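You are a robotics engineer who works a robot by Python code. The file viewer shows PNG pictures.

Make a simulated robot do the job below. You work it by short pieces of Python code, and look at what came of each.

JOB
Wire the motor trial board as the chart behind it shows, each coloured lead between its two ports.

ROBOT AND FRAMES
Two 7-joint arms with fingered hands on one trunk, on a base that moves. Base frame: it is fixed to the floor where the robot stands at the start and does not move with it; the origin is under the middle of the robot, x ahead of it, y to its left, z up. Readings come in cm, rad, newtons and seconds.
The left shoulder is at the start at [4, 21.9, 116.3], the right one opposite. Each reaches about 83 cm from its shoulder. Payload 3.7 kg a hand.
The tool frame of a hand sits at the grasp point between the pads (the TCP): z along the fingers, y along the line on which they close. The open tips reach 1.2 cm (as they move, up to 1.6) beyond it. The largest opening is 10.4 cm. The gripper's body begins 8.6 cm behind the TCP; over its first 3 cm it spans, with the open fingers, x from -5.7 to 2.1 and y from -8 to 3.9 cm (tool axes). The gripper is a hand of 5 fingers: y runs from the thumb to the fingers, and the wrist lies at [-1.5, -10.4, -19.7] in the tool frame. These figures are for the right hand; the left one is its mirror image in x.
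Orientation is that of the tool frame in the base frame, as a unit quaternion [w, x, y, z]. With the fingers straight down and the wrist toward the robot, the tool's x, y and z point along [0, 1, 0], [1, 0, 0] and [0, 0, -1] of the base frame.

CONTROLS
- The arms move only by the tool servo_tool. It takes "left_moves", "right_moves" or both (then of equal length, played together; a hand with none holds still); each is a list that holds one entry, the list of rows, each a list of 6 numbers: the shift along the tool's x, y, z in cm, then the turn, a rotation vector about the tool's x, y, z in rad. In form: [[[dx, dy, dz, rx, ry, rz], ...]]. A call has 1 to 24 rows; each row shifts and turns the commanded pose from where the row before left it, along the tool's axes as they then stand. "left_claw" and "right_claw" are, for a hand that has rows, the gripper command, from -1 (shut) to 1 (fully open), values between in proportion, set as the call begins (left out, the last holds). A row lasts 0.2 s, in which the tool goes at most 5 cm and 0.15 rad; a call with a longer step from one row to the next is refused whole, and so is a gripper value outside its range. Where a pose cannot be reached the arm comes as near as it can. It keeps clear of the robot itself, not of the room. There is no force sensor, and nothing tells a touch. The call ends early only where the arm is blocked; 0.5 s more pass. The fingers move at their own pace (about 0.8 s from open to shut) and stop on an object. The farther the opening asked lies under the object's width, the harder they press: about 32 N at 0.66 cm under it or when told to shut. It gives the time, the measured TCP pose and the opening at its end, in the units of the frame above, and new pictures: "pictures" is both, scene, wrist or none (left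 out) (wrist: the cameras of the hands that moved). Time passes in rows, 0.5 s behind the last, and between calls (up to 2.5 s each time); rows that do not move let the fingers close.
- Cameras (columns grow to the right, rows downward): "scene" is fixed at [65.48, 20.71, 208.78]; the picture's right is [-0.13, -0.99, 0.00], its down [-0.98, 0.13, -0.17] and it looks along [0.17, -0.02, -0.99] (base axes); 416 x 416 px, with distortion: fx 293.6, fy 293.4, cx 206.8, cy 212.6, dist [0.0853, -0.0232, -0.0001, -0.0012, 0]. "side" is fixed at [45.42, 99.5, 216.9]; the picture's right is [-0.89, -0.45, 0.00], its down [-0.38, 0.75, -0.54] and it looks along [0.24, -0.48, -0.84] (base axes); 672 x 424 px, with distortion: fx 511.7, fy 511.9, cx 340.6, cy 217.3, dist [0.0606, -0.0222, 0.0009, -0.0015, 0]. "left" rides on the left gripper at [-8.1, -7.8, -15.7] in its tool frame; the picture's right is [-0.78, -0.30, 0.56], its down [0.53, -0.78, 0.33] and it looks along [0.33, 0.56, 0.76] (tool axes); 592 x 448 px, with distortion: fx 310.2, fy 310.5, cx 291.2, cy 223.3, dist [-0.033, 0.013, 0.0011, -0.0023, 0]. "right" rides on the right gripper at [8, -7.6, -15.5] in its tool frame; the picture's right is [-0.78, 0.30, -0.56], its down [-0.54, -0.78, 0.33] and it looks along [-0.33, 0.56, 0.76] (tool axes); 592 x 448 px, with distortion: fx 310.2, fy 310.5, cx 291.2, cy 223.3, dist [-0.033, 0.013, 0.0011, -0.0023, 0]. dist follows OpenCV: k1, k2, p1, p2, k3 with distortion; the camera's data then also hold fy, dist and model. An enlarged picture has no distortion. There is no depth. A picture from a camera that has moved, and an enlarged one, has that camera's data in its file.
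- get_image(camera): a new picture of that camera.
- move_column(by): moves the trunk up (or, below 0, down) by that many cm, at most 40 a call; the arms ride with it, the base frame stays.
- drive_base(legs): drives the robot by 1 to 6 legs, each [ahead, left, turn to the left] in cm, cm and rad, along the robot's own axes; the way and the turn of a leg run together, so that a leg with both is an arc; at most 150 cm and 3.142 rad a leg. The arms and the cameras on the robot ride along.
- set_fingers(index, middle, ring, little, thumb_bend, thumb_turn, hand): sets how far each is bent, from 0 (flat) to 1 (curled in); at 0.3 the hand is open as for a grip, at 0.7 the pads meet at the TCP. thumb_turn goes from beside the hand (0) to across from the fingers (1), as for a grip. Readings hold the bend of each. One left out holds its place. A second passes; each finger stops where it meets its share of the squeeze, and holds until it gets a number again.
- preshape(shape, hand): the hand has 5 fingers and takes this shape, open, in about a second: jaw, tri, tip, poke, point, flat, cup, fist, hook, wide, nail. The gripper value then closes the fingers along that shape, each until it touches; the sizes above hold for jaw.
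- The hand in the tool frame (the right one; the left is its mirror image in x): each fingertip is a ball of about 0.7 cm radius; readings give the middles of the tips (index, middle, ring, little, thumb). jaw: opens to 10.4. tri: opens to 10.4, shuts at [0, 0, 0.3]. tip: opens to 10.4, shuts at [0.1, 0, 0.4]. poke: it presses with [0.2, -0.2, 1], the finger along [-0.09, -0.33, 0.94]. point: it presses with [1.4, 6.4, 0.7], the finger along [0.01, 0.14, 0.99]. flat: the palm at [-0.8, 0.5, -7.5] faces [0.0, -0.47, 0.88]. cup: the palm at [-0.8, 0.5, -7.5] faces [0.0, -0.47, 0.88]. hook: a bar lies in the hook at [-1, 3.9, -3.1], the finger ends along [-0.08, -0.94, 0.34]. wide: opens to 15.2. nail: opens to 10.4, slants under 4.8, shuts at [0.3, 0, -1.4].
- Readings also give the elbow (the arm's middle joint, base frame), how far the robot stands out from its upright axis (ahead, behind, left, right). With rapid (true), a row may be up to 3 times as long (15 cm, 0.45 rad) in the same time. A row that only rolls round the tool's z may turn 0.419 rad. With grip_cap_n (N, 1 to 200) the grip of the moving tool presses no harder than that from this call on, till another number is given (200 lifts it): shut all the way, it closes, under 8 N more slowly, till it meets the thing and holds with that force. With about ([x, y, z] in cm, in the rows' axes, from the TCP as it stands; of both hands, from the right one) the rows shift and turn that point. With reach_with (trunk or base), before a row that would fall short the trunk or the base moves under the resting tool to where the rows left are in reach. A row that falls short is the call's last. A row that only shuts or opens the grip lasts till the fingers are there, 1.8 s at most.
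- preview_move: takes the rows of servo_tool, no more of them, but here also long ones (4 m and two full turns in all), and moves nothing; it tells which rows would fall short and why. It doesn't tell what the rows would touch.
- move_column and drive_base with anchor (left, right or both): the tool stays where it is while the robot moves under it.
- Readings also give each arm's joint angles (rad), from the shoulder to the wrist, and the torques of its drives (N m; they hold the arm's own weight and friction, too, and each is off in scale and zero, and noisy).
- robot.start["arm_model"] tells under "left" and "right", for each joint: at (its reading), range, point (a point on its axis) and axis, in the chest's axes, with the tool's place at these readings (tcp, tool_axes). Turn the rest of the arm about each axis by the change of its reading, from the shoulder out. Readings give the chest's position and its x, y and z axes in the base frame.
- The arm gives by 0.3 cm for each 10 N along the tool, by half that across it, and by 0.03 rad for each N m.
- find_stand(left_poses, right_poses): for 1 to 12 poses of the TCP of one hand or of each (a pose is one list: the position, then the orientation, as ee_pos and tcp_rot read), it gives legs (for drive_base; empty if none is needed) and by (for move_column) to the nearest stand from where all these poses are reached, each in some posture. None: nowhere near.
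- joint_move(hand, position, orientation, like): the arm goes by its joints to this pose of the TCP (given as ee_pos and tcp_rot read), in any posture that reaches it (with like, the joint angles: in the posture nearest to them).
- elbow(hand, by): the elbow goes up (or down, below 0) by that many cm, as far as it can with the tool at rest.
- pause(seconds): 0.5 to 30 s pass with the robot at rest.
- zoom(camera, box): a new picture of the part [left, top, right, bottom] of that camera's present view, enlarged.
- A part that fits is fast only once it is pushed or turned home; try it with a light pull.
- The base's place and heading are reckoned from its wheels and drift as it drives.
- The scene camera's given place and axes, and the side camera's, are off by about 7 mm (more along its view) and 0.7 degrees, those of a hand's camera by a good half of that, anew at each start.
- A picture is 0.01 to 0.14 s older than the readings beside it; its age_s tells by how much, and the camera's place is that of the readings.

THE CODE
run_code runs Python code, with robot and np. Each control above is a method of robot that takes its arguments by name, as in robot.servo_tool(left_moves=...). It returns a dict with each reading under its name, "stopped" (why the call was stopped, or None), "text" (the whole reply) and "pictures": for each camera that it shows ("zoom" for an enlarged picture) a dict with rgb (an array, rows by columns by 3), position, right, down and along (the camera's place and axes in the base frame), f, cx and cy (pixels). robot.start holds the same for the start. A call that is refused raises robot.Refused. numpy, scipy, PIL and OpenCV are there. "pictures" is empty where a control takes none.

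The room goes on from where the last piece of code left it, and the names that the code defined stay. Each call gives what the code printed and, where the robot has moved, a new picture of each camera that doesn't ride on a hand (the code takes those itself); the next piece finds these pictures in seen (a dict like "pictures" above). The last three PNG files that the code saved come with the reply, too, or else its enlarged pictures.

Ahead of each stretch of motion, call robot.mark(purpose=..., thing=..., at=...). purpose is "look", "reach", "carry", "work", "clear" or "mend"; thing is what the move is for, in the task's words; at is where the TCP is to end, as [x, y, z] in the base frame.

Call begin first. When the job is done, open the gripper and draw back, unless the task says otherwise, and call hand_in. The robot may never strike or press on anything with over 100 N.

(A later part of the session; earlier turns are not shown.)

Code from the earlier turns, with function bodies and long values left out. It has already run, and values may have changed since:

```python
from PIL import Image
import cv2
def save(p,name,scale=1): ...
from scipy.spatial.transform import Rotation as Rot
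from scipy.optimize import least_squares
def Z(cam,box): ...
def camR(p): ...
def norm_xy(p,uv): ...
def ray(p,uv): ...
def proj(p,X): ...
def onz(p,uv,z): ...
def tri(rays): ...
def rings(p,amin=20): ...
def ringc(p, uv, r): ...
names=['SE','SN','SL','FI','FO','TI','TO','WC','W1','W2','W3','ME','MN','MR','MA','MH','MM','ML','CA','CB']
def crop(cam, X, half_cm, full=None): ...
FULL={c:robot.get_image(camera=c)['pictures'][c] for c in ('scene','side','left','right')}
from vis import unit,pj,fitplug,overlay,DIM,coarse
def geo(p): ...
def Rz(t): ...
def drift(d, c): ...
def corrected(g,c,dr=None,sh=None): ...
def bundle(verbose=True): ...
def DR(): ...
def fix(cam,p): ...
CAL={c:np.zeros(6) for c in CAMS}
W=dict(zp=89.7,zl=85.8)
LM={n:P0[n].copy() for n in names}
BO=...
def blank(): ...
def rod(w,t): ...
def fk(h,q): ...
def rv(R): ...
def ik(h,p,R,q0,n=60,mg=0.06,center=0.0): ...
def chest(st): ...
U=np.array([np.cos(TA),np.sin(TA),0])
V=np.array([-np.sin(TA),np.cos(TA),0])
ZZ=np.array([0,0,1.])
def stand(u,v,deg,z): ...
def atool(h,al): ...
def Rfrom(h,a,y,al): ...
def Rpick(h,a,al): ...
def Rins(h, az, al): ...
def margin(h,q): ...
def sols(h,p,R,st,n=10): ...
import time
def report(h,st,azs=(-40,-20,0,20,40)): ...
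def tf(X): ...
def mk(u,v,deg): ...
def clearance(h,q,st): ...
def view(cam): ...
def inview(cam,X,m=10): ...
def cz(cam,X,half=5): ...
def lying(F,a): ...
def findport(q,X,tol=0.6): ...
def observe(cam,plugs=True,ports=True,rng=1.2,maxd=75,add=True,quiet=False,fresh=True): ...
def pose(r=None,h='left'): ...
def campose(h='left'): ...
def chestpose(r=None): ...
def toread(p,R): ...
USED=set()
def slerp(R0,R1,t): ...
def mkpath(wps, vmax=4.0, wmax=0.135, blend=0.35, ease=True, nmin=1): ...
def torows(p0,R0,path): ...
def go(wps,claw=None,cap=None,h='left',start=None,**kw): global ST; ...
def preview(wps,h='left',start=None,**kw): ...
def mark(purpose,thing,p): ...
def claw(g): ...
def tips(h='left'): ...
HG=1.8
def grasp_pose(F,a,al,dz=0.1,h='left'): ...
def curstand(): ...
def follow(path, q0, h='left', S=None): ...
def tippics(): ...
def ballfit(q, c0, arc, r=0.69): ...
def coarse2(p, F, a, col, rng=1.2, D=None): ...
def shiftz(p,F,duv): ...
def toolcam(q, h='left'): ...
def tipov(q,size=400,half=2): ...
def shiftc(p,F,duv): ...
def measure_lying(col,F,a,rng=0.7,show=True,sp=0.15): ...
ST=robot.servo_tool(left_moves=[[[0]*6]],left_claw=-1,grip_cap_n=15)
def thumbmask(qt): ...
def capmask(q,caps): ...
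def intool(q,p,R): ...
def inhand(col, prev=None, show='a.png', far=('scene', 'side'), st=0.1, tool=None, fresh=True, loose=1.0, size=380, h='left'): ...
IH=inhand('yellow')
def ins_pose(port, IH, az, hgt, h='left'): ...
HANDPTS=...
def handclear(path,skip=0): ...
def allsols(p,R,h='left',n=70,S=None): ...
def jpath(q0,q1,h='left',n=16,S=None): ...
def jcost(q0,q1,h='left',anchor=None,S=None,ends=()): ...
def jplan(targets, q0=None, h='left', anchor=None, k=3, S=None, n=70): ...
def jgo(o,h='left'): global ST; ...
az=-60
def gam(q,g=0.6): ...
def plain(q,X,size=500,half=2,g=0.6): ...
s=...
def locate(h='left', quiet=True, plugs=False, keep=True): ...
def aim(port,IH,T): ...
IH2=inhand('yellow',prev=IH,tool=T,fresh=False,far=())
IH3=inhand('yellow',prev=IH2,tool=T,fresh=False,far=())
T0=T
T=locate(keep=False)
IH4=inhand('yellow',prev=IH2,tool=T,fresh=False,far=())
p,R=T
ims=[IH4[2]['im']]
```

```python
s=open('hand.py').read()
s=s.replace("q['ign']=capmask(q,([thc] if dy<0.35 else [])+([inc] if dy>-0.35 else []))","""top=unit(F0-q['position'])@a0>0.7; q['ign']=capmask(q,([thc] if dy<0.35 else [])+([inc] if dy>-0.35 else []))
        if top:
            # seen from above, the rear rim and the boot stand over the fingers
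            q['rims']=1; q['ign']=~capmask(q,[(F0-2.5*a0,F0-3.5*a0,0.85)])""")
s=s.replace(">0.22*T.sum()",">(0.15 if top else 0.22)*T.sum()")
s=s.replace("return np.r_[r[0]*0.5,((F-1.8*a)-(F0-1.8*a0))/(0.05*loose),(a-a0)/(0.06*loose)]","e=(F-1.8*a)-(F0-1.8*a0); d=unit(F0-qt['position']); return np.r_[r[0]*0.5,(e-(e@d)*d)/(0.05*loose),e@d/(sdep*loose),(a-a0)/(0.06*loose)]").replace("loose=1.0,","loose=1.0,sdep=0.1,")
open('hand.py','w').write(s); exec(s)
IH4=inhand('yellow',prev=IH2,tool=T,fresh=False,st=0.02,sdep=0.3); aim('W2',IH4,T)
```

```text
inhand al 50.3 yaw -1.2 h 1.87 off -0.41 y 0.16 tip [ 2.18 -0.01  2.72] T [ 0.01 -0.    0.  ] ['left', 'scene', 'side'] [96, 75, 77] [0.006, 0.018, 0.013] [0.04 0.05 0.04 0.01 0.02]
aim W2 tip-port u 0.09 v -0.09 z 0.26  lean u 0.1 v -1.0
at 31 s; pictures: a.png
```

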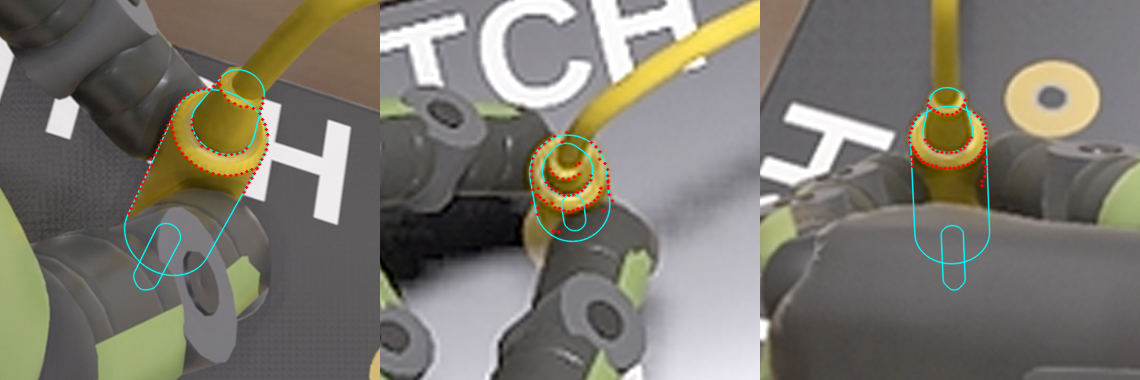

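```python
s=open('hand.py').read().replace("mid=(ti+th)/2+[0,0.1,0]","mid=(ti+th)/2+[0,0.2,0]"); open('hand.py','w').write(s); exec(s)
mark('work','yellow lead into SWITCH 2',ins_pose('W2',IH4,az,-1.42)[0])
def vert(port,IH,T,z):
    # keep the hand's turn, put the pin's tip at height z over the port
    R=T[1]; return LM[port]+[0,0,z]-R@(IH[0]+DIM['Lp']*IH[1]),R
tq0=np.array(ST['left_joint torques'])
go([vert('W2',IH4,T,0.12),vert('W2',IH4,T,-0.6)],start=T,vmax=0.25,blend=0.1,ease=False)
print(np.array(ST['left_joint torques'])-tq0,ST['left_fingertips'])
T=locate(keep=False); IH5=inhand('yellow',prev=IH4,tool=T,fresh=False,st=0.02,loose=2); aim('W2',IH5,T)
```

```text
go 4 rows; off [0.08 0.15 0.03] [-0.2  0.1  0.2] gap 0.83 q [1.84, 2.0, -2.4, 2.01, -0.14, -0.62, 2.77]
[-0.85  0.16 -1.5   0.38  0.21  0.15 -0.03] [[-0.1, 0.8, 0.38], [0.93, -0.27, -5.78], [2.47, -0.44, -6.62], [3.64, -0.49, -7.06], [-0.15, -1.18, 0.24]]
locate ['TO', 'W3', 'MR', 'MA', 'MH', 'MM', 'ML', 'CA', 'CB'] corr [-0.02 -0.02  0.12] sd [0.02 0.01 0.02] res 0.3
inhand al 53.6 yaw -3.4 h 1.81 off -0.41 y 0.05 tip [ 2.23 -0.14  2.55] T [ 0.01 -0.    0.  ] ['left', 'scene', 'side'] [99, 70, 80] [0.007, 0.013, 0.012] [0.04 0.06 0.05 0.01 0.02]
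aim W2 tip-port u -0.10 v 0.05 z -0.40  lean u -3.4 v 0.7
at 32 s; pictures: scene, side, a.png
```

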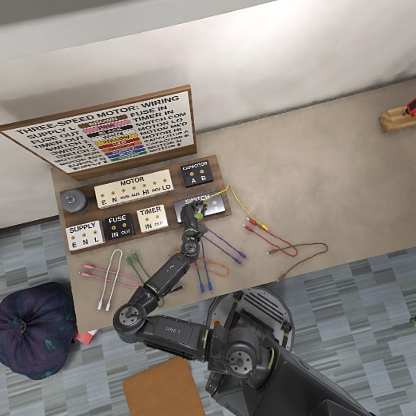

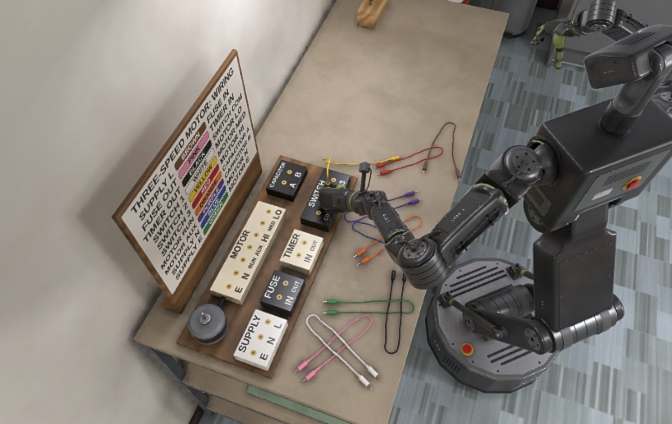

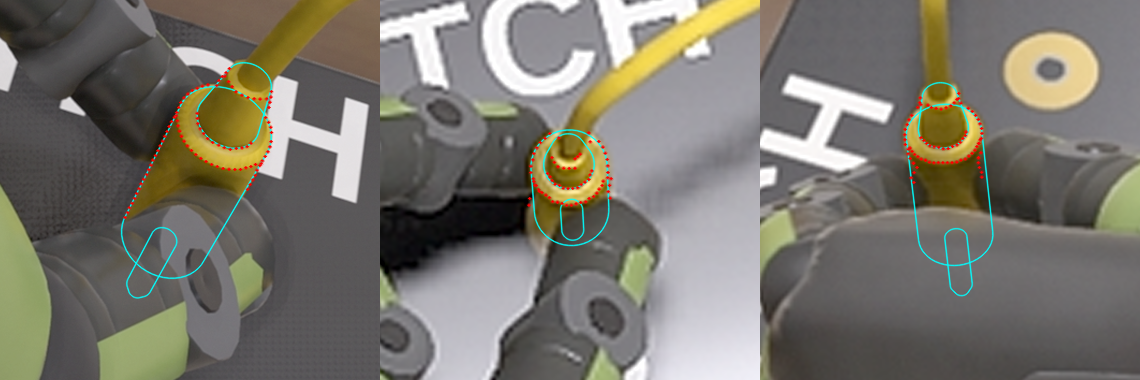

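```python
def overport(port,IH,T,z):
    # pinch point straight over the port, tip at height z if the plug stood upright
    R=T[1]; return LM[port]+[0,0,z+DIM['Lp']+1.8]-R@(IH[0]-1.8*IH[1]),R
go([overport('W2',IH5,T,-0.7),overport('W2',IH5,T,-1.42-0.3)],start=T,vmax=0.3,blend=0.1,ease=False)
print(np.array(ST['left_joint torques'])-tq0,ST['left_fingertips'])
T=locate(keep=False); IH6=inhand('yellow',prev=IH5,tool=T,fresh=False,st=0.02,loose=3); aim('W2',IH6,T)
```

```text
go 5 rows; off [-0.21  0.35  0.26] [-0.1 -0.5  0.2] gap 0.64 q [1.89, 2.01, -2.47, 1.99, -0.2, -0.61, 2.82]
[-0.65 -0.62 -5.07 -0.12  0.46  0.67 -0.05] [[-0.14, 0.66, 0.33], [0.93, -0.27, -5.78], [2.47, -0.44, -6.62], [3.64, -0.49, -7.06], [-0.4, -1.05, 0.16]]
locate ['TO', 'W3', 'MR', 'MA', 'MH', 'MM', 'ML', 'CA', 'CB'] corr [-0.06  0.01  0.04] sd [0.02 0.01 0.02] res 0.3
inhand al 57.5 yaw -9.5 h 1.97 off -0.73 y 0.04 tip [ 2.16 -0.52  2.66] T [ 0.01 -0.01  0.  ] ['left', 'scene', 'side'] [49, 58, 59] [0.018, 0.031, 0.039] [0.06 0.09 0.08 0.02 0.04]
aim W2 tip-port u -0.51 v -0.03 z -1.46  lean u -10.0 v 0.8
at 34 s; pictures: scene, side, a.png
```

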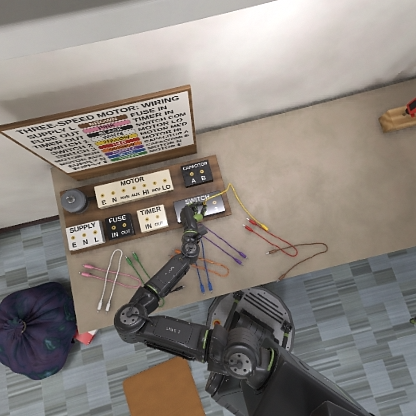

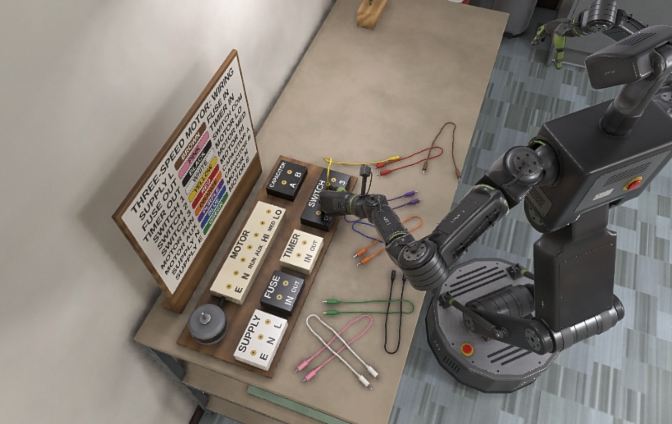

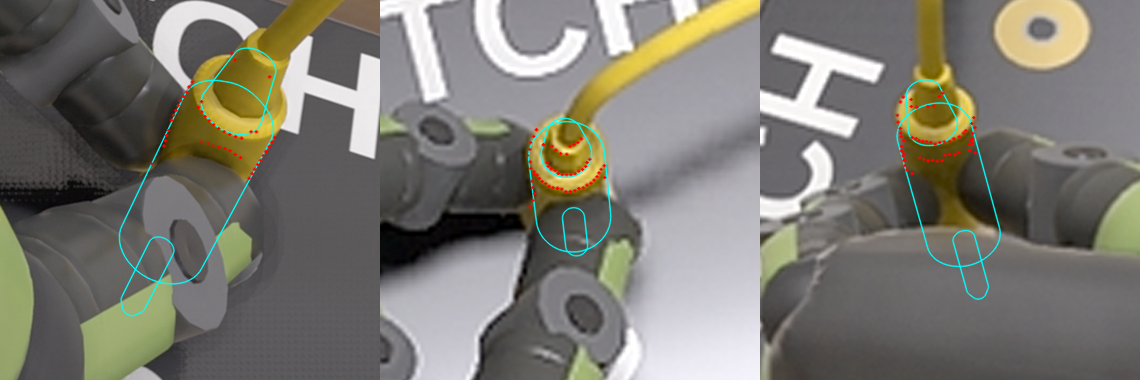

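```python
open('hand.py','a').write('''
def seat(port,col,T=None,cams=('left','scene','side'),show='a.png',held=True,zs=(0.2,-0.15,-0.5,-0.85,-1.15,-1.42),size=380):
    # pose of a plug that stands at a port; the tip's height tells the depth
    X=LM[port]; pics=[]
    for c in cams:
        if not inview(c,X+[0,0,2.5]): continue
        q=cz(c,X+[0,0,2.5],3.2); q['rims']=1
        if c=='left' and T is not None:
            p0,R0=campose(); dR=T[1]@R0.T; q['position']=T[0]+dR@(q['position']-p0); q['R']=dR@q['R']; q.update(right=q['R'][:,0],down=q['R'][:,1],along=q['R'][:,2])
        if held:
            p,R=T or campose(); ti,th=tips(); caps=[(p+R@th,p+R@(th+[-0.1,-1.3,-2.4]),0.92)]
            if c!='left': caps=[(A,B,0.6) for A,B,r in caps]+[(p+R@ti,p+R@(ti+[0,1.1,-2.0]),0.55)]
            q['ign']=capmask(q,caps)
        pics.append(q)
    best=None
    for z in zs:
        F0=X+[0,0,z+DIM['Lp']]
        def prior(F,a): tip=F+DIM['Lp']*a; return np.r_[(tip-X)[:2]/0.12,a[:2]/0.12]
        try: F,a,inf=fitplug(pics,F0,-ZZ,col,prior=prior,wins=(.25,.15,.1,.07,.05),usepin=False)
        except Exception as e: continue
        sc=sum((np.abs(((spts(d[0],F,a,DIM,d[1])-d[2])*d[3]).sum(1))/d[6]<0.025).sum() for d in inf['dat'])
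        if best is None or sc>best[0]: best=(sc,F,a,inf,[q['E'] for q in pics])
    sc,F,a,inf,Es=best; e=F+DIM['Lp']*a-X
    for q,E in zip(pics,Es): q['E']=E
    print('seat',port,col,'gap %.2f tip u %.2f v %.2f lean u %.1f v %.1f'%(F[2]-X[2],e@U,e@V,np.degrees(a@U),np.degrees(a@V)),'score',sc,inf['n'],inf['rms'],'sd',inf['sd'][2].round(2))
    inf['im']=np.hstack([overlay(gam(q,0.7),F,a,size=size,half=2.6) for q in pics])
    if show: Image.fromarray(inf['im']).save(show)
    return F,a,inf
''')
exec(open('hand.py').read())
t=time.time(); SW=seat('W2','yellow',T); print(time.time()-t)
p,R=T; ti,th=tips(); print('pinch over port',p+R@(ti+th)/2-LM['W2'])
```

```text
seat W2 yellow gap 0.42 tip u -0.01 v 0.00 lean u -2.5 v 1.2 score 189 [91, 61, 85] [0.009, 0.015, 0.016] sd 0.03
3.507871389389038
pinch over port [-0.537  0.371  1.95 ]
at 34 s; pictures: a.png
```

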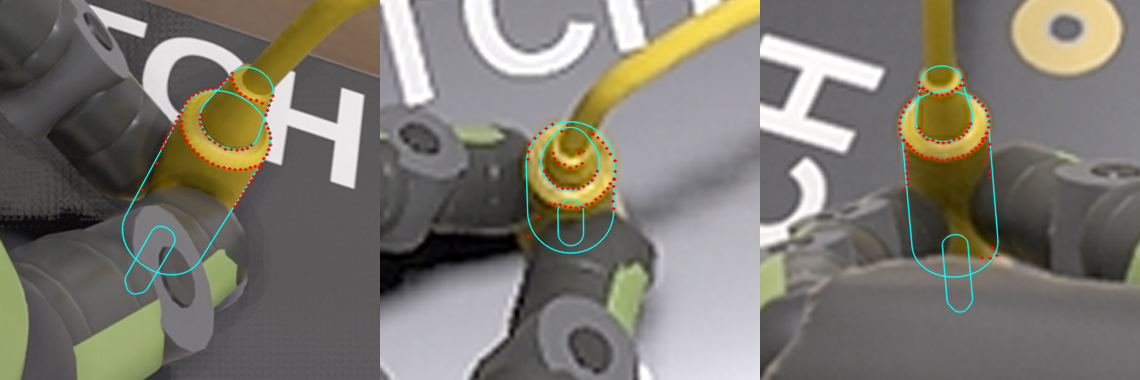

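```python
MID=np.array([-0.08,0.0,0.31])
def pinch_at(port,R,hgt,fw=0.0):
    f=unit([R[0,2],R[1,2],0]); return LM[port]+[0,0,hgt]+fw*f-R@MID,R
mark('work','press yellow plug home in SWITCH 2',pinch_at('W2',T[1],1.8)[0])
ST=robot.servo_tool(left_moves=[[[float(x) for x in np.r_[T[1].T@[0,0,0.35],0,0,0]],[0]*6]],left_claw=claw(1.9))
T=locate(keep=False); SW=seat('W2','yellow',T,zs=(-0.7,-1.0,-1.3),show=None); im1=SW[2]['im']
print('pinch',T[0]+T[1]@MID-LM['W2'],tips())
go([pinch_at('W2',T[1],SW[0][2]-LM['W2'][2]+1.9,0.05)],start=T,vmax=0.5)
T=locate(keep=False); print('pinch',T[0]+T[1]@MID-LM['W2'])
ST=robot.servo_tool(left_moves=[[[0]*6]],left_claw=-1,grip_cap_n=200); print(tips(),ST['left_finger_gap'])
T=locate(keep=False); print('pinch',T[0]+T[1]@MID-LM['W2']); SW=seat('W2','yellow',T,zs=(-0.7,-1.0,-1.3),show=None)
Image.fromarray(np.vstack([im1,SW[2]['im']])).save('a.png')
```

```text
locate ['TO', 'W3', 'MR', 'MA', 'MH', 'MM', 'ML', 'CA', 'CB'] corr [ 0.02 -0.06  0.06] sd [0.02 0.01 0.02] res 0.3
seat W2 yellow gap 0.41 tip u -0.01 v 0.02 lean u -1.1 v 1.7 score 258 [115, 89, 101] [0.01, 0.012, 0.009] sd 0.03
pinch [-0.316  0.273  1.665] (array([0.02, 1.61, 0.38]), array([-0.24, -1.77,  0.34]))
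go 3 rows; off [ 0.04  0.24 -0.02] [-0.  -0.   0.1] gap 2.0 q [1.87, 1.99, -2.43, 2.0, -0.16, -0.62, 2.79]
locate ['W3', 'MR', 'MA', 'MH', 'MM', 'ML', 'CA', 'CB'] corr [-0.06  0.07 -0.03] sd [0.02 0.02 0.03] res 0.3
pinch [0.058 0.015 2.372]
(array([-0.11,  0.78,  0.41]), array([ 0.04, -1.23,  0.31])) 0.81
locate ['W3', 'MR', 'MA', 'MH', 'MM', 'ML', 'CA', 'CB'] corr [-0.05  0.09 -0.03] sd [0.02 0.02 0.03] res 0.2
pinch [0.024 0.023 2.318]
seat W2 yellow gap 0.44 tip u 0.04 v 0.04 lean u 0.0 v 0.3 score 170 [93, 69, 64] [0.012, 0.023, 0.012] sd 0.03
at 36 s; pictures: scene, side, a.png
```

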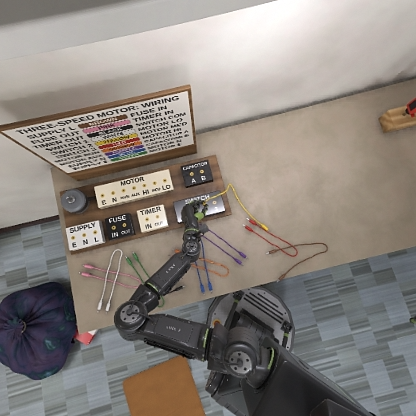

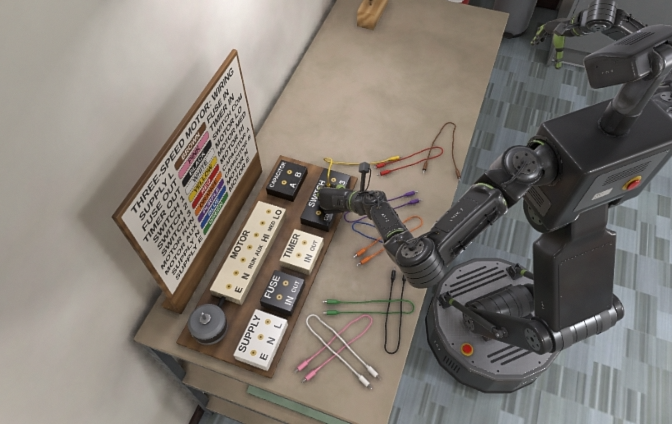

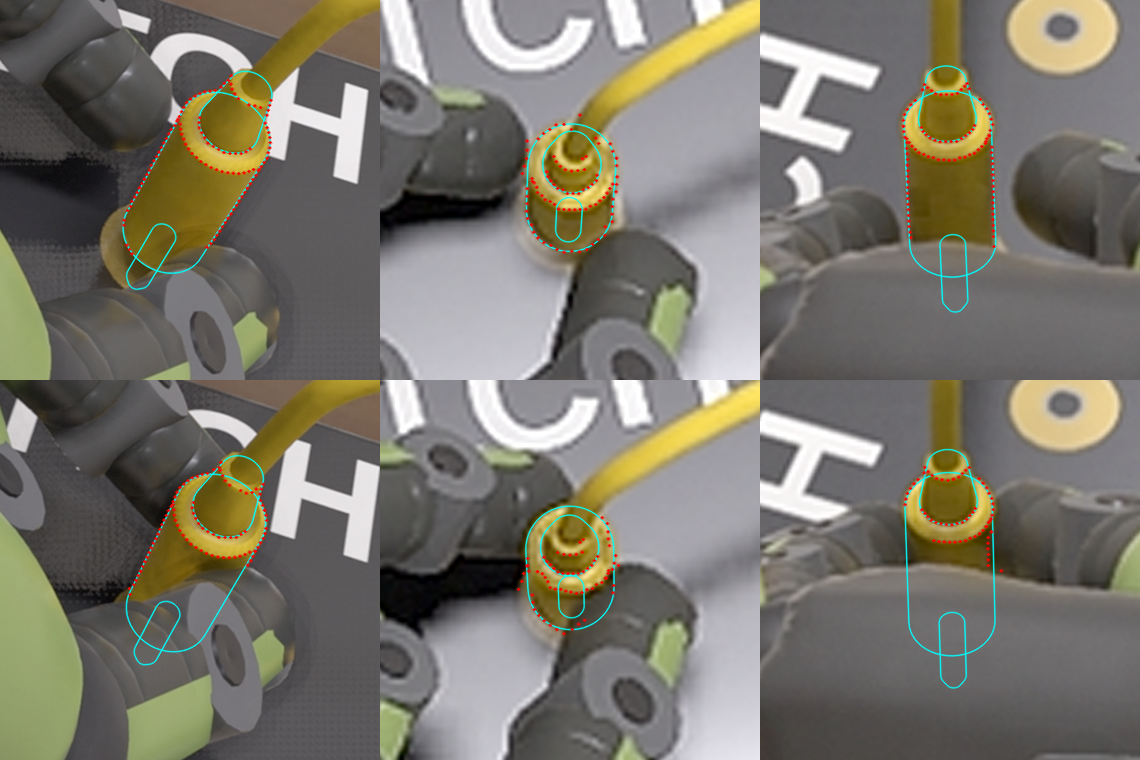

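```python
tq0=np.array(ST['left_joint torques'])
go([pinch_at('W2',T[1],2.32-0.44-0.45,0.12)],start=T,vmax=0.25,ease=False)
print(np.array(ST['left_joint torques'])-tq0,tips(),ST['left_finger_gap'])
T=locate(keep=False); print('pinch',T[0]+T[1]@MID-LM['W2']); SW=seat('W2','yellow',T,zs=(-0.7,-1.0,-1.4))
```

```text
go 4 rows; off [-0.05  0.04  0.64] [-0.3 -0.5  0.1] gap 0.57 q [1.89, 1.99, -2.47, 1.99, -0.19, -0.63, 2.82]
[-5.04  0.86 -7.82 -1.29  0.97  0.67 -0.33] (array([-0.1 ,  0.91,  0.39]), array([-0.04, -1.16,  0.22])) 0.57
locate ['W3', 'MR', 'MA', 'MH', 'MM', 'ML', 'CA', 'CB'] corr [0.02 0.01 0.04] sd [0.02 0.02 0.03] res 0.2
pinch [ 0.022 -0.08   2.171]
seat W2 yellow gap 0.41 tip u 0.03 v 0.04 lean u -1.7 v 1.7 score 178 [93, 66, 62] [0.009, 0.021, 0.014] sd 0.03
at 38 s; pictures: scene, side, a.png
```

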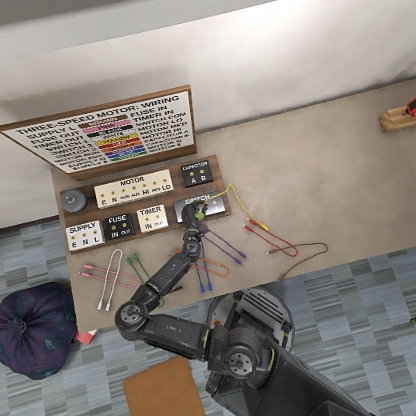

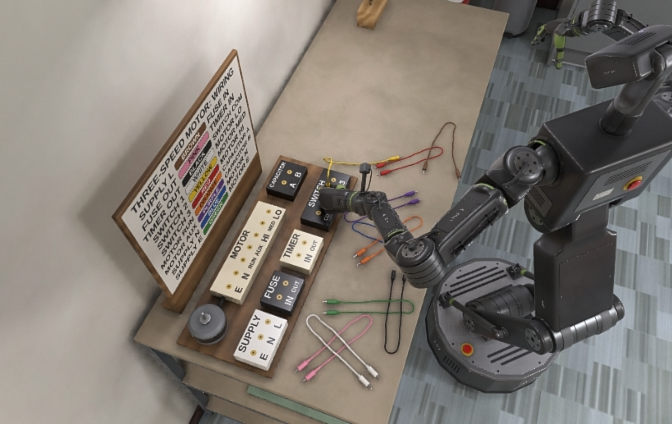

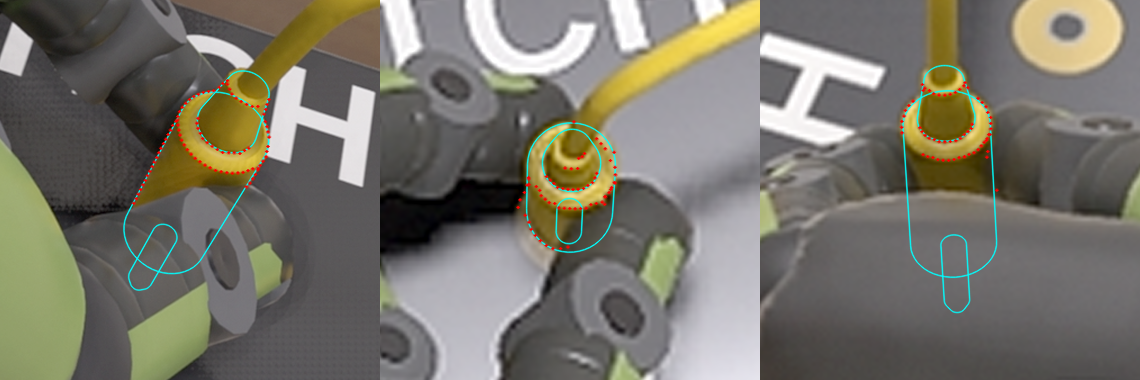

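```python
def force(dtau,h='left'):
    x,R,Ps,As=fk(h,np.array(ST[h+'_joint angles'])); J=np.cross(As,x-Ps)/100; w=1/np.array([.8,.8,.6,.4,.15,.15,.1])
    F=np.linalg.lstsq(J*w[:,None],-np.array(dtau)*w,rcond=None)[0]; return (chestpose()[0]@F).round(1)
print('force on hand',force(np.array(ST['left_joint torques'])-tq0))
mark('work','light pull on the yellow plug',T[0]+[0,0,0.4])
f=unit([T[1][0,2],T[1][1,2],0]); d=np.array([0,0,0.89+0.2])-0.1*f
ST=robot.servo_tool(left_moves=[[[float(x) for x in np.r_[T[1].T@d/3,0,0,0]]]*3])
print('force on hand',force(np.array(ST['left_joint torques'])-tq0),tips(),ST['left_finger_gap'])
T=locate(keep=False); print('pinch',T[0]+T[1]@MID-LM['W2']); SW=seat('W2','yellow',T,zs=(-0.4,-0.7,-1.0))
```

```text
force on hand [-1.3  2.7 16.3]
force on hand [ 1.4 -1.6 -5.4] (array([-0.1 ,  0.91,  0.39]), array([ 0.11, -1.15,  0.13])) 0.56
locate ['W3', 'MR', 'MA', 'MH', 'MM', 'ML', 'CA', 'CB'] corr [ 0.04 -0.01  0.04] sd [0.02 0.02 0.03] res 0.3
pinch [-0.003 -0.045  2.37 ]
seat W2 yellow gap 0.42 tip u 0.05 v 0.03 lean u -0.6 v 0.2 score 180 [90, 66, 59] [0.009, 0.017, 0.014] sd 0.03
at 39 s; pictures: scene, side, a.png
```

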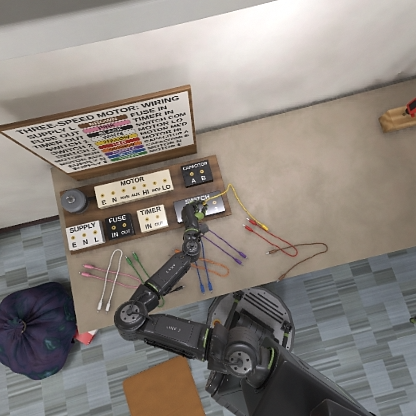

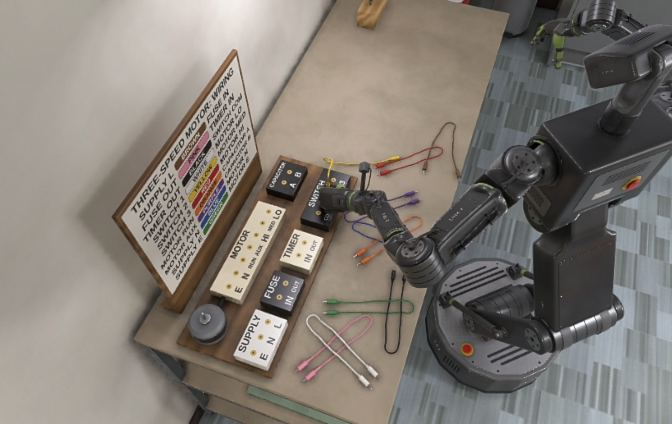

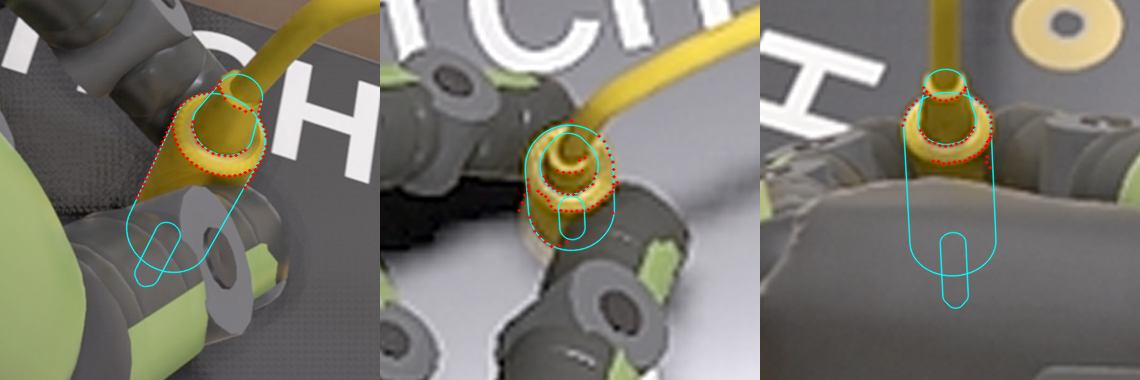

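```python
mark('work','press yellow plug home in SWITCH 2',T[0]+[0,0,-0.5])
d=np.array([0,0,-0.2-1.55])+0.15*f
ST=robot.servo_tool(left_moves=[[[float(x) for x in np.r_[T[1].T@d/5,0,0,0]]]*5]); print(ST['stopped'])
print('force on hand',force(np.array(ST['left_joint torques'])-tq0),tips(),ST['left_finger_gap'])
T=locate(keep=False); print('pinch',T[0]+T[1]@MID-LM['W2']); SW=seat('W2','yellow',T,zs=(-0.7,-1.0,-1.4))
```

```text
None
force on hand [-5.5  4.7 20.4] (array([-0.1 ,  0.91,  0.39]), array([-0.06, -1.12,  0.22])) 0.55
locate ['W3', 'MR', 'MA', 'MH', 'MM', 'ML', 'CA', 'CB'] corr [-0.04 -0.09  0.06] sd [0.02 0.02 0.03] res 0.3
pinch [ 0.008 -0.105  1.706]
seat W2 yellow gap -0.02 tip u 0.02 v 0.04 lean u -1.3 v 1.7 score 180 [92, 66, 64] [0.008, 0.022, 0.015] sd 0.03
at 40 s; pictures: scene, side, a.png
```

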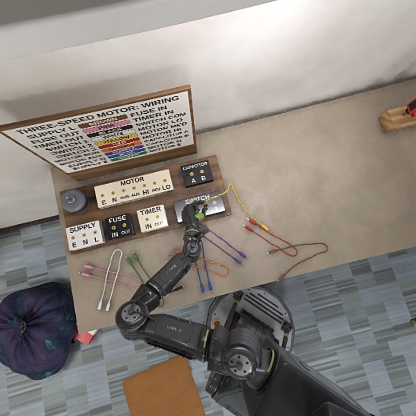

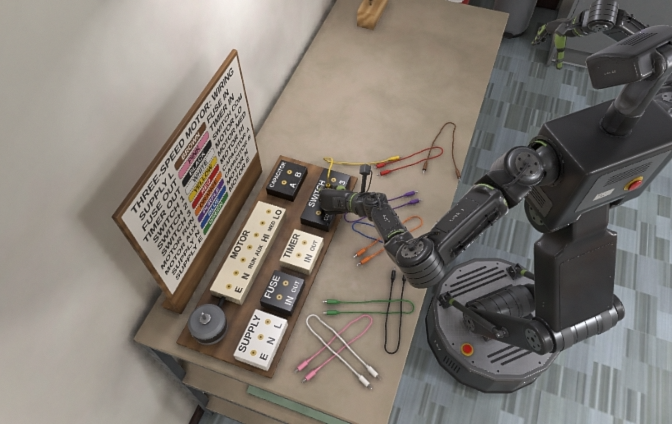

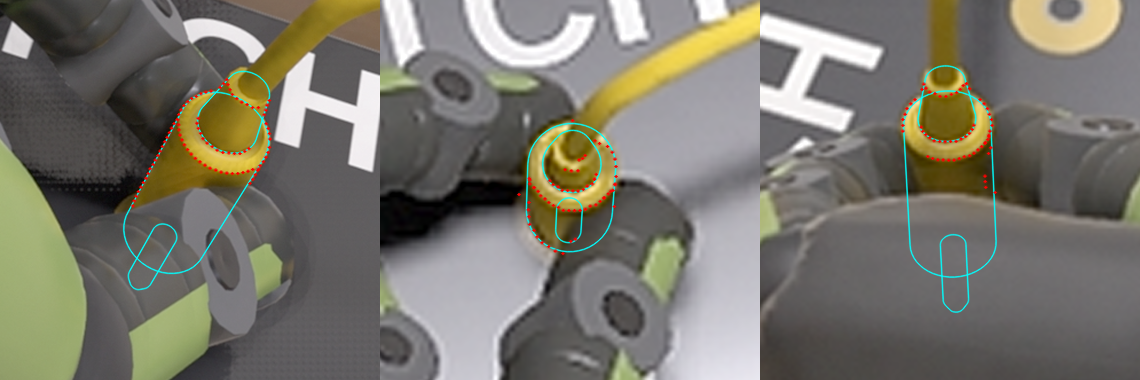

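```python
mark('work','light pull on the yellow plug',T[0]+[0,0,0.3])
d=np.array([0,0,1.12+0.25])-0.15*f
ST=robot.servo_tool(left_moves=[[[float(x) for x in np.r_[T[1].T@d/3,0,0,0]]]*3])
print('force on hand',force(np.array(ST['left_joint torques'])-tq0))
T=locate(keep=False); SW=seat('W2','yellow',T,zs=(-1.0,-1.4),show=None); USED.add('W2')
open('hand.py','a').write('''
def findplug(col,F,a,cams=('scene','side'),rng=2.0,dang=25,show='a.png',size=380):
    # a plug that lies on the table, from the fixed cameras
    pics=[]; est=[]
    for c in cams:
        q=cz(c,F-1.4*a,5); F1,a1,s=coarse(q,np.r_[F[:2],W['zl']],a,col,rng=rng,dang=dang); est.append((s,F1,a1))
        if s>0.5: pics.append(q)
    s,F1,a1=max(est,key=lambda e:e[0])
    F2,a2,inf=fitplug(pics,F1,a1,col,prior=lambda F,a:[(F[2]-W['zl'])/0.1,a[2]/0.05],wins=(.3,.2,.12,.08),usepin=False)
    print('plug',col,'u,v',tf(F2).round(1),'dz %.2f az %.0f tilt %.1f'%(F2[2]-W['zl'],np.degrees(np.arctan2(a2@V,a2@U)),np.degrees(a2[2])),[round(e[0],2) for e in est],inf['n'],inf['rms'])
    if show: Image.fromarray(np.hstack([overlay(q,F2,a2,size=size,half=5) for q in pics])).save(show)
    return F2,a2
def scan(col,cam='scene',box=(55,100,-40,68),avoid=()):
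    # search the table for plugs of a colour
    q=FULL[cam]; c=[proj(q,u*U+v*V+ZZ*W['zl']) for u in box[:2] for v in box[2:]]; out=[]; res=0.15
    us=np.arange(box[0],box[1],res); vs=np.arange(box[2],box[3],res); M=np.zeros((len(us),len(vs)),np.float32)
    for u0 in np.arange(box[0],box[1],23):
        for v0 in np.arange(box[2],box[3],23):
            p=cz(cam,(u0+11.5)*U+(v0+11.5)*V+ZZ*W['zl'],15); i=(us>=u0)&(us<u0+23); j=(vs>=v0)&(vs<v0+23); UU,VV=np.meshgrid(us[i],vs[j],indexing='ij')
            uv=pj(p,UU.reshape(-1,1)*U+VV.reshape(-1,1)*V+ZZ*W['zl']).astype(np.float32).reshape(UU.shape+(2,))
            M[np.ix_(i,j)]=cv2.remap(colmask(p['rgb'],col).astype(np.float32),uv[...,0],uv[...,1],cv2.INTER_LINEAR)
    g=np.arange(-20,21)*res; GU,GV=np.meshgrid(g,g,indexing='ij'); best=np.full(M.shape,-9.); ang=np.zeros(M.shape)
    for th in np.radians(np.arange(0,360,10)):
        s=GU*np.cos(th)+GV*np.sin(th)-1.4; t=-GU*np.sin(th)+GV*np.cos(th)
        rad=np.where(s>0,-1,np.where(s>-2.76,0.59,np.where(s>-3.6,0.34,0.17))); K=np.where(np.abs(t)<rad,1.,np.where((np.abs(t)<1.1)&(s<0.9)&(s>-4.3),-0.7,0)).astype(np.float32)
        r=cv2.filter2D(M,-1,K)/(K>0).sum(); ang[r>best]=th; best=np.maximum(best,r)
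    for n in range(3):
        i,j=np.unravel_index(best.argmax(),best.shape)
        if best[i,j]<0.45: break
        a=np.cos(ang[i,j])*U+np.sin(ang[i,j])*V; out.append((us[i]*U+vs[j]*V+ZZ*W['zl']+1.4*a,a)); print('scan',col,round(best[i,j],2),tf(out[-1][0]).round(1),np.degrees(ang[i,j]).round())
        best[max(0,i-12):i+12,max(0,j-12):j+12]=-9
    return out
''')
exec(open('hand.py').read())
F,a=scan('yellow')[0]; F,a=findplug('yellow',F,a)
pr=(T[0]-T[1][:,2]*4+[0,0,3],T[1]); qs,e=follow([pr],ST['left_joint angles'])
for ald in (45,50,55):
    pg,Rg=grasp_pose(F,a,np.radians(ald)); print(ald,handclear([(pg,Rg)],1))
    O=jplan([(ald,(pg+[0,0,5],Rg),[(pg,Rg)])],q0=qs[-1])
```

```text
force on hand [-4.6 -0.9 -4.8]
locate ['W3', 'MR', 'MA', 'MH', 'MM', 'ML', 'CA', 'CB'] corr [-0.   -0.07  0.11] sd [0.02 0.02 0.03] res 0.3
seat W2 yellow gap -0.00 tip u 0.05 v 0.04 lean u -1.0 v 0.4 score 170 [88, 66, 59] [0.011, 0.022, 0.014] sd 0.03
scan yellow 0.81 [ 75.4 -14.8] 220.0
scan yellow 0.53 [92.1  8.9] 120.0
plug yellow u,v [ 75.2 -14.5] dz -0.00 az -147 tilt 0.3 [np.float64(0.92), np.float64(0.87)] [76, 91] [0.011, 0.011]
45 [1.76]
13.05 45 [1.48, 0.65, -2.17, 0.75, -0.6, 1.93, -0.47] {'L': 35.0, 'rot': 271.0, 'dev': 7.7, 'sink': 3.5, 'hc': 1.4, 'ac': 5.5, 'mg': 0.07, 'over': 0.0, 'top': 98.0}
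50 [1.927]
9.17 50 [1.43, 0.71, -1.92, 0.84, -0.82, 1.93, -0.31] {'L': 34.0, 'rot': 270.0, 'dev': 7.4, 'sink': 1.7, 'hc': 2.8, 'ac': 7.9, 'mg': 0.08, 'over': 0.0, 'top': 98.0}
55 [2.076]
8.48 55 [1.46, 0.72, -1.93, 0.93, -0.86, 1.88, -0.22] {'L': 34.0, 'rot': 269.0, 'dev': 6.9, 'sink': 1.5, 'hc': 2.9, 'ac': 8.4, 'mg': 0.12, 'over': 0.0, 'top': 98.0}
at 41 s; pictures: scene, side, a.png
```

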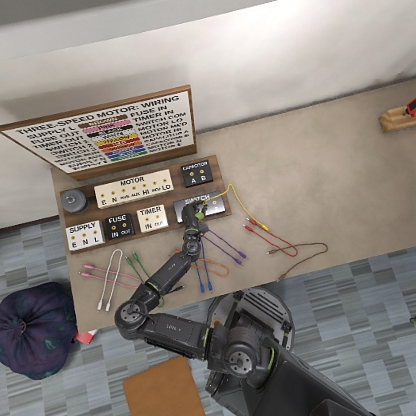

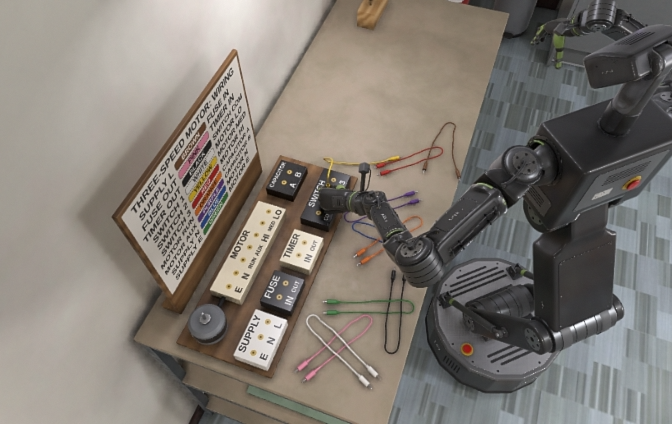

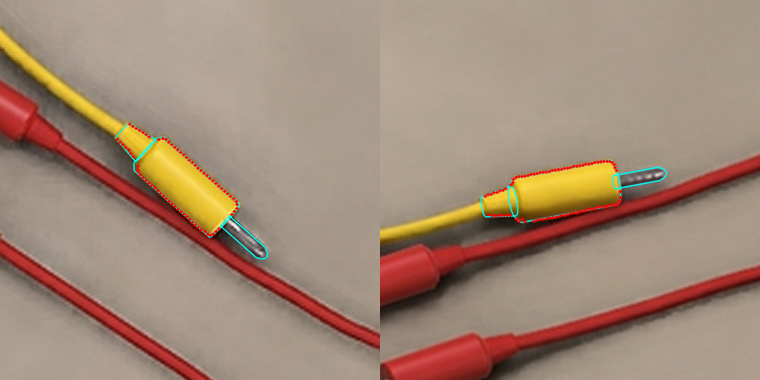

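```python
open('plan.py','a').write('''
def softclear(path):
    # height of the hand over the cable arches that stand on used ports
    c=99
    for p,R in path:
        X=p+HANDPTS[:,:3]@R.T
        for n in names:
            if n in USED: c=min(c,(np.hypot(np.maximum(0,np.linalg.norm(X[:,:2]-LM[n][:2],axis=1)-5),np.maximum(0,X[:,2]-W['zp']-7))-HANDPTS[:,3]).min())
    return c
def retreat_pose(T,back=3.5,up=9):
    p,R=T; f=unit([R[0,2],R[1,2],0]); return [(p-f*back*0.6+[0,0,2.2],R),(p-f*back+[0,0,up],R)]
def plan_pick(F,a,alds,q0,port,azs,anchor=None,h1=10,k=4,h2=8):
    # best posture for the pick, looking ahead to the port
    out=[]; S=curstand()
    for ald in alds:
        A=np.radians(ald); pg,Rg=grasp_pose(F,a,A); fake=(MID+HG*atool('left',A),atool('left',A))
        ins=[(az,ins_pose(port,fake,az,h2),[ins_pose(port,fake,az,z) for z in(3,-2.4)]) for az in azs]
        isol=[(az,q,e) for az,(p,R),e in ins for q in allsols(p,R,n=40)]
        isol=[(az,q,min(margin('left',x) for x in follow(e,q)[0])) for az,q,e in isol if follow(e,q)[1]<3e-3]
        c=[(jcost(np.array(q0),q,ends=[(pg+[0,0,h1/2],Rg),(pg,Rg)]),q) for q in allsols(pg+[0,0,h1],Rg,n=60)]
        c.sort(key=lambda x:x[0][0]); fam={}
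        for (c1,i1),q in c:
            key=(np.sign(q[5]),round(q[2]/0.8),round(q[6]/1.5))
            if key in fam: continue
            fam[key]=1
            near=sorted(isol,key=lambda s:np.abs(s[1]-q).sum()+10*max(0,0.3-s[2]))[:10]; best=None
            for az,q2,m2 in near:
                c2,i2=jcost(q,q2,anchor=anchor); c2+=6*max(0,min(0.3,i2['mg'])-m2); i2['mg']=round(m2,2)
                if best is None or c2<best[0]: best=(c2,i2,az,q2)
            if best: out.append((c1+best[0]+0.05*abs(ald-45),i1,ald,q,(pg+[0,0,h1],Rg),best))
    out.sort(key=lambda o:o[0]); f=lambda d:' '.join(f'{a}={float(b):g}' for a,b in d.items())
    for o in out[:k]: print(round(o[0],1),'al',o[2],o[3].round(1).tolist(),f(o[1]),'soft %.1f'%softclear(jpath(np.array(q0),o[3])),'\\n     -> az',o[5][2],o[5][3].round(1).tolist(),f(o[5][1]))
    return out
''')
exec(open('plan.py').read())
rp=retreat_pose(T,up=11); qs,e=follow(mkpath([T]+rp),ST['left_joint angles']); print(qs[-1],e)
t=time.time(); O=plan_pick(F,a,(52,57),qs[-1],'MM',(-15,0,15),anchor=LM['W2']+[0,0,4],h1=12); print(time.time()-t); blank()
```

```text
[ 1.542  2.171 -1.873  2.199  0.341 -0.604  2.395] 6.142860318934433e-09
15.5 al 52 [1.7, 0.7, -2.2, 1.0, -0.7, 1.9, -0.2] L=37 rot=261 dev=7.5 sink=2.6 hc=8.3 ac=10.7 mg=0.08 over=0 top=104 soft 4.0 
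     -> az 15 [2.1, 1.5, -2.5, 1.4, -2.5, 1.5, -0.0] L=49 rot=93 dev=4.3 sink=2.7 hc=2.6 ac=13.5 mg=0.12 over=0 top=102
16.4 al 57 [1.8, 0.7, -2.3, 1.1, -0.6, 1.9, -0.2] L=38 rot=262 dev=7 sink=3 hc=8.2 ac=10.6 mg=0.14 over=0 top=104 soft 4.5 
     -> az 15 [2.0, 1.5, -2.5, 1.4, -2.5, 1.5, 0.1] L=50 rot=92 dev=4.7 sink=3.1 hc=2.2 ac=12.7 mg=0.13 over=0 top=102
38.9 al 57 [1.8, 0.7, -2.4, 1.1, 2.6, -1.8, 2.9] L=44 rot=123 dev=14.8 sink=11.4 hc=-1.1 ac=9.9 mg=0.1 over=0 top=104 soft -1.8 
     -> az -15 [2.9, 2.3, -2.4, 1.6, -0.0, -1.1, 2.1] L=51 rot=106 dev=4.6 sink=0 hc=7.9 ac=13.1 mg=0.03 over=0 top=103
47.6 al 52 [1.7, 0.7, -2.2, 1.0, 2.5, -1.9, 2.9] L=45 rot=126 dev=14.1 sink=10.1 hc=-1.1 ac=10.6 mg=0.08 over=0 top=104 soft -1.8 
     -> az -15 [0.2, 0.6, 0.9, 1.6, -0.2, -1.2, 1.5] L=91 rot=180 dev=21.4 sink=3.9 hc=7.7 ac=10.5 mg=0.84 over=4.2 top=102
2.196007013320923
at 41 s; pictures: z.png
```

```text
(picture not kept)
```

```python
for ald in (52,57,62):
    A=np.radians(ald); pg,Rg=grasp_pose(F,a,A)
    wp=[rp[0],(rp[1][0]+[0,0,1],slerp(T[1],Rg,0.12)),(pg+[0,0,15],slerp(T[1],Rg,0.85)),(pg+[0,0,7],Rg),(pg,Rg)]
    path=mkpath([T]+wp); qs,e=follow(path,ST['left_joint angles']); r=preview(wp,start=T)
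    print(ald,len(path),round(e,3),qs[-1].round(2),min(margin('left',q) for q in qs).round(2),softclear(path[4:]).round(1),r['text'].split('\n')[0][:260])
    fake=(MID+HG*atool('left',A),atool('left',A))
    for az in(-30,0,20):
        p1,R1=ins_pose('MM',fake,az,3); pm=(pg+p1)/2; pm[2]=104
        path=mkpath([(pg,Rg),(pg+[0,0,10],Rg),(pm,slerp(Rg,R1,.5)),(p1+[0,0,4],R1),(p1-[0,0,5],R1)]); q2,e=follow(path,qs[-1]); print('   ',az,round(e,3),q2[-1].round(2),min(margin('left',q) for q in q2).round(2))
blank()
```

```text
52 20 0.0 [ 1.35  0.63 -1.96  0.73  2.31 -1.86  2.76] 0.03 5.4 every row is in reach
    -30 0.009 [ 1.98  1.81 -2.54  1.43  0.1  -0.63  2.97] 0.03
    0 0.165 [ 2.04  1.64 -2.54  1.45  0.52 -1.14  2.97] 0.03
    20 0.041 [ 0.31  1.12 -0.39  1.15  0.15 -1.59  2.95] 0.03
57 20 0.0 [ 1.42  0.64 -2.08  0.83  2.35 -1.78  2.83] 0.03 5.4 every row is in reach
    -30 0.054 [ 2.06  1.9  -2.54  1.45  0.02 -0.6   2.97] 0.03
    0 0.217 [ 2.12  1.76 -2.54  1.53  0.37 -1.15  2.97] 0.03
    20 0.089 [ 0.22  1.01 -0.19  1.16 -0.07 -1.58  2.94] 0.03
62 20 0.044 [ 1.49  0.63 -2.19  0.91  2.37 -1.71  2.9 ] 0.03 5.4 every row is in reach
    -30 0.003 [ 2.66  2.31 -2.52  1.4  -0.03 -0.53  2.35] 0.03
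    0 0.261 [ 2.2   1.88 -2.54  1.59  0.23 -1.14  2.97] 0.03
    20 0.168 [ 0.19  0.91 -0.05  1.16 -0.28 -1.55  2.94] 0.03
at 41 s; pictures: scene, side, z.png
```

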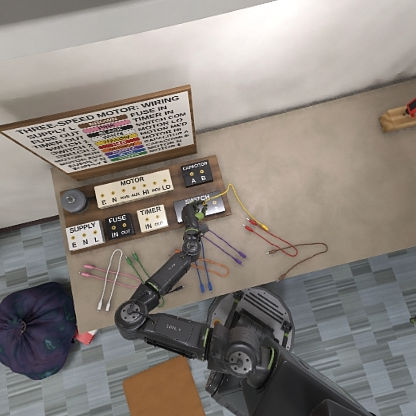

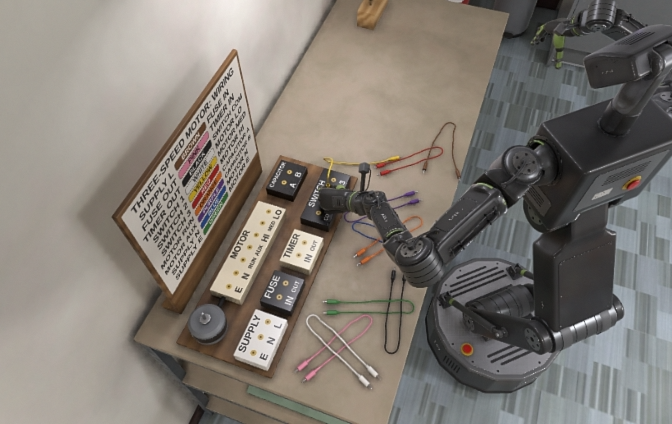

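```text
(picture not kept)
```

```python
def release(T,up=11,back=3.5,gap=2.2):
    global ST
    rp=retreat_pose(T,back,up); mark('clear','let go of the plug',rp[-1][0])
    rows=[[0.]*6]+torows(*T,mkpath([T]+rp,vmax=3.5))
    ST=robot.servo_tool(left_moves=[rows],left_claw=claw(gap))
    if ST['stopped']: print('STOPPED',ST['stopped'])
release(T,up=12)
SW=seat('W2','yellow',cams=('scene','side'),held=False,zs=(-1.0,-1.4),show=None)
F,a=findplug('yellow',F,a,rng=1,dang=10,show=None)
O=plan_pick(F,a,(55,),ST['left_joint angles'],'MM',(0,15),anchor=LM['W2']+[0,0,4],h1=11,k=2); o=O[0]; al=np.radians(o[2])
pg,Rg=grasp_pose(F,a,al); mark('reach','yellow lead, second plug',pg)
if o[3][5]>0 and softclear(jpath(np.array(ST['left_joint angles']),o[3]))>1: jgo(o)
view('left'); save(FULL['left'],'a.png'); print(tips())
```

```text
seat W2 yellow gap -0.28 tip u -0.00 v -0.01 lean u -1.8 v 0.2 score 67 [89] [0.01] sd 0.71
plug yellow u,v [ 75.2 -14.5] dz 0.01 az -147 tilt 0.1 [np.float64(0.93), np.float64(0.86)] [75, 91] [0.012, 0.012]
15.4 al 55 [1.7, 0.7, -2.2, 1.0, -0.7, 1.9, -0.2] L=38 rot=261 dev=6.7 sink=2.8 hc=8.1 ac=10.1 mg=0.13 over=0 top=105 soft 3.5 
     -> az 0 [2.2, 1.7, -2.5, 1.6, -2.8, 1.4, -0.2] L=49 rot=96 dev=4.1 sink=1.8 hc=2.8 ac=14.2 mg=0.11 over=0 top=102
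49.1 al 55 [1.7, 0.7, -2.2, 1.0, 2.5, -1.9, 2.9] L=46 rot=125 dev=15.6 sink=10.3 hc=-1.1 ac=9.9 mg=0.09 over=0 top=105 soft -1.8 
     -> az 15 [0.4, 0.6, 0.6, 1.4, -0.8, -1.4, 2.1] L=84 rot=157 dev=22.9 sink=4.4 hc=6.2 ac=13 mg=0.66 over=0 top=102
jgo off [-0.02  0.   -0.01] q [1.7, 0.76, -2.15, 1.05, -0.7, 1.89, -0.18] gap 2.39 t 47.3
(array([0.02, 1.78, 0.38]), array([-0.05, -1.87,  0.26]))
at 47 s; pictures: scene, side, a.png
```

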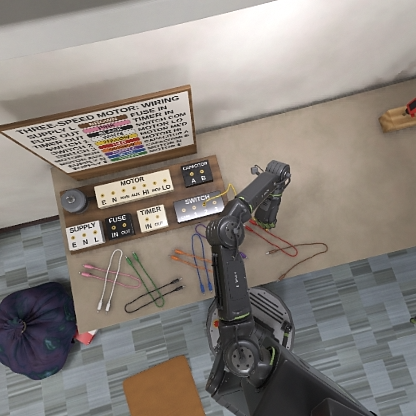

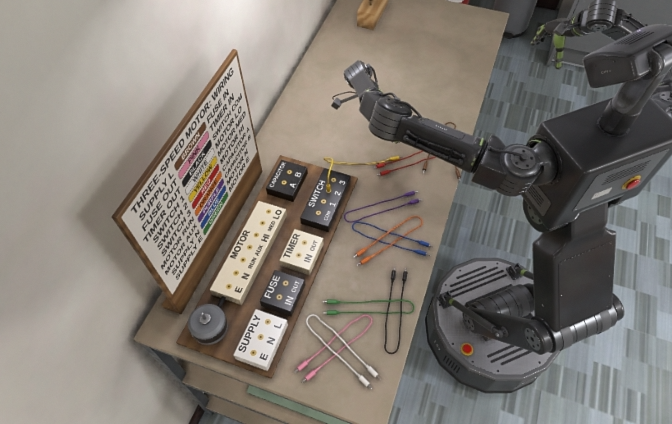

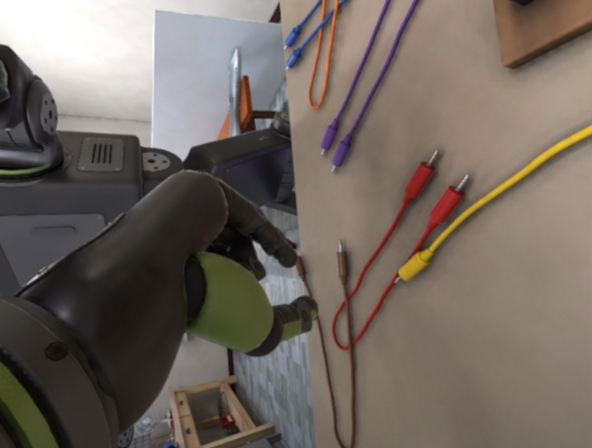

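```python
observe('left',rng=0.6); bundle(); SW=seat('W2','yellow',cams=('scene','side'),held=False,zs=(-1.0,-1.4),show=None)
F,a=findplug('yellow',F,a,rng=1,dang=10,show=None); a=unit([a[0],a[1],0])
PINCH=np.array([-0.03,0.0,0.34]); HG=1.85
pg,Rg=grasp_pose(F,a,al,dz=0)
go([(pg+[0,0,1.6],Rg)],start=campose(),vmax=3.5)
F2,a2,inf=measure_lying('yellow',F,a)
```

```text
left [('purple0', [-0.14, -0.07]), ('purple1', [-0.13, -0.07]), ('red0', [-0.25, -0.04]), ('red1', [-0.22, -0.08]), ('brown1', [-0.08, -0.03]), ('blue0', [-0.08, -0.19])]
scene [-0.349 -0.404  0.999  0.06  -0.155  0.133] sd [0.15  0.194 0.215 0.087 0.064 0.105] rms 0.009
side [ 0.531 -0.025 -0.203  0.039 -0.034 -0.102] sd [0.204 0.149 0.295 0.047 0.072 0.093] rms 0.011
left [ 0.087 -0.202 -0.636 -0.267 -0.159  0.4  ] sd [0.035 0.037 0.062 0.06  0.068 0.071] rms 0.012
right [-0.341  0.077 -0.735  0.023 -0.277  0.187] sd [0.168 0.154 0.141 0.163 0.163 0.146] rms 0.018
{'zp': np.float64(90.50419160300807), 'zl': np.float64(86.51212437819109)} [0.056 0.056] stand [0.453 0.144 0.007] [0.112 0.12  0.002]
seat W2 yellow gap -0.01 tip u -0.02 v 0.01 lean u -1.3 v 0.5 score 169 [88, 111] [0.013, 0.012] sd 0.05
plug yellow u,v [ 75.2 -14.6] dz 0.00 az -146 tilt -0.3 [np.float64(0.15), np.float64(0.84)] [91] [0.011]
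go 4 rows; off [-0.1  -0.1   0.28] [ 0.   0.1 -0.1] gap 2.39 q [1.49, 0.68, -2.13, 0.89, -0.73, 1.78, -0.3]
lying 0.84 moved [0.01 0.   0.11] turn -0.1 [73] [0.007] in tool [-1.23  0.16  1.57]
at 49 s; pictures: scene, side, a.png
```

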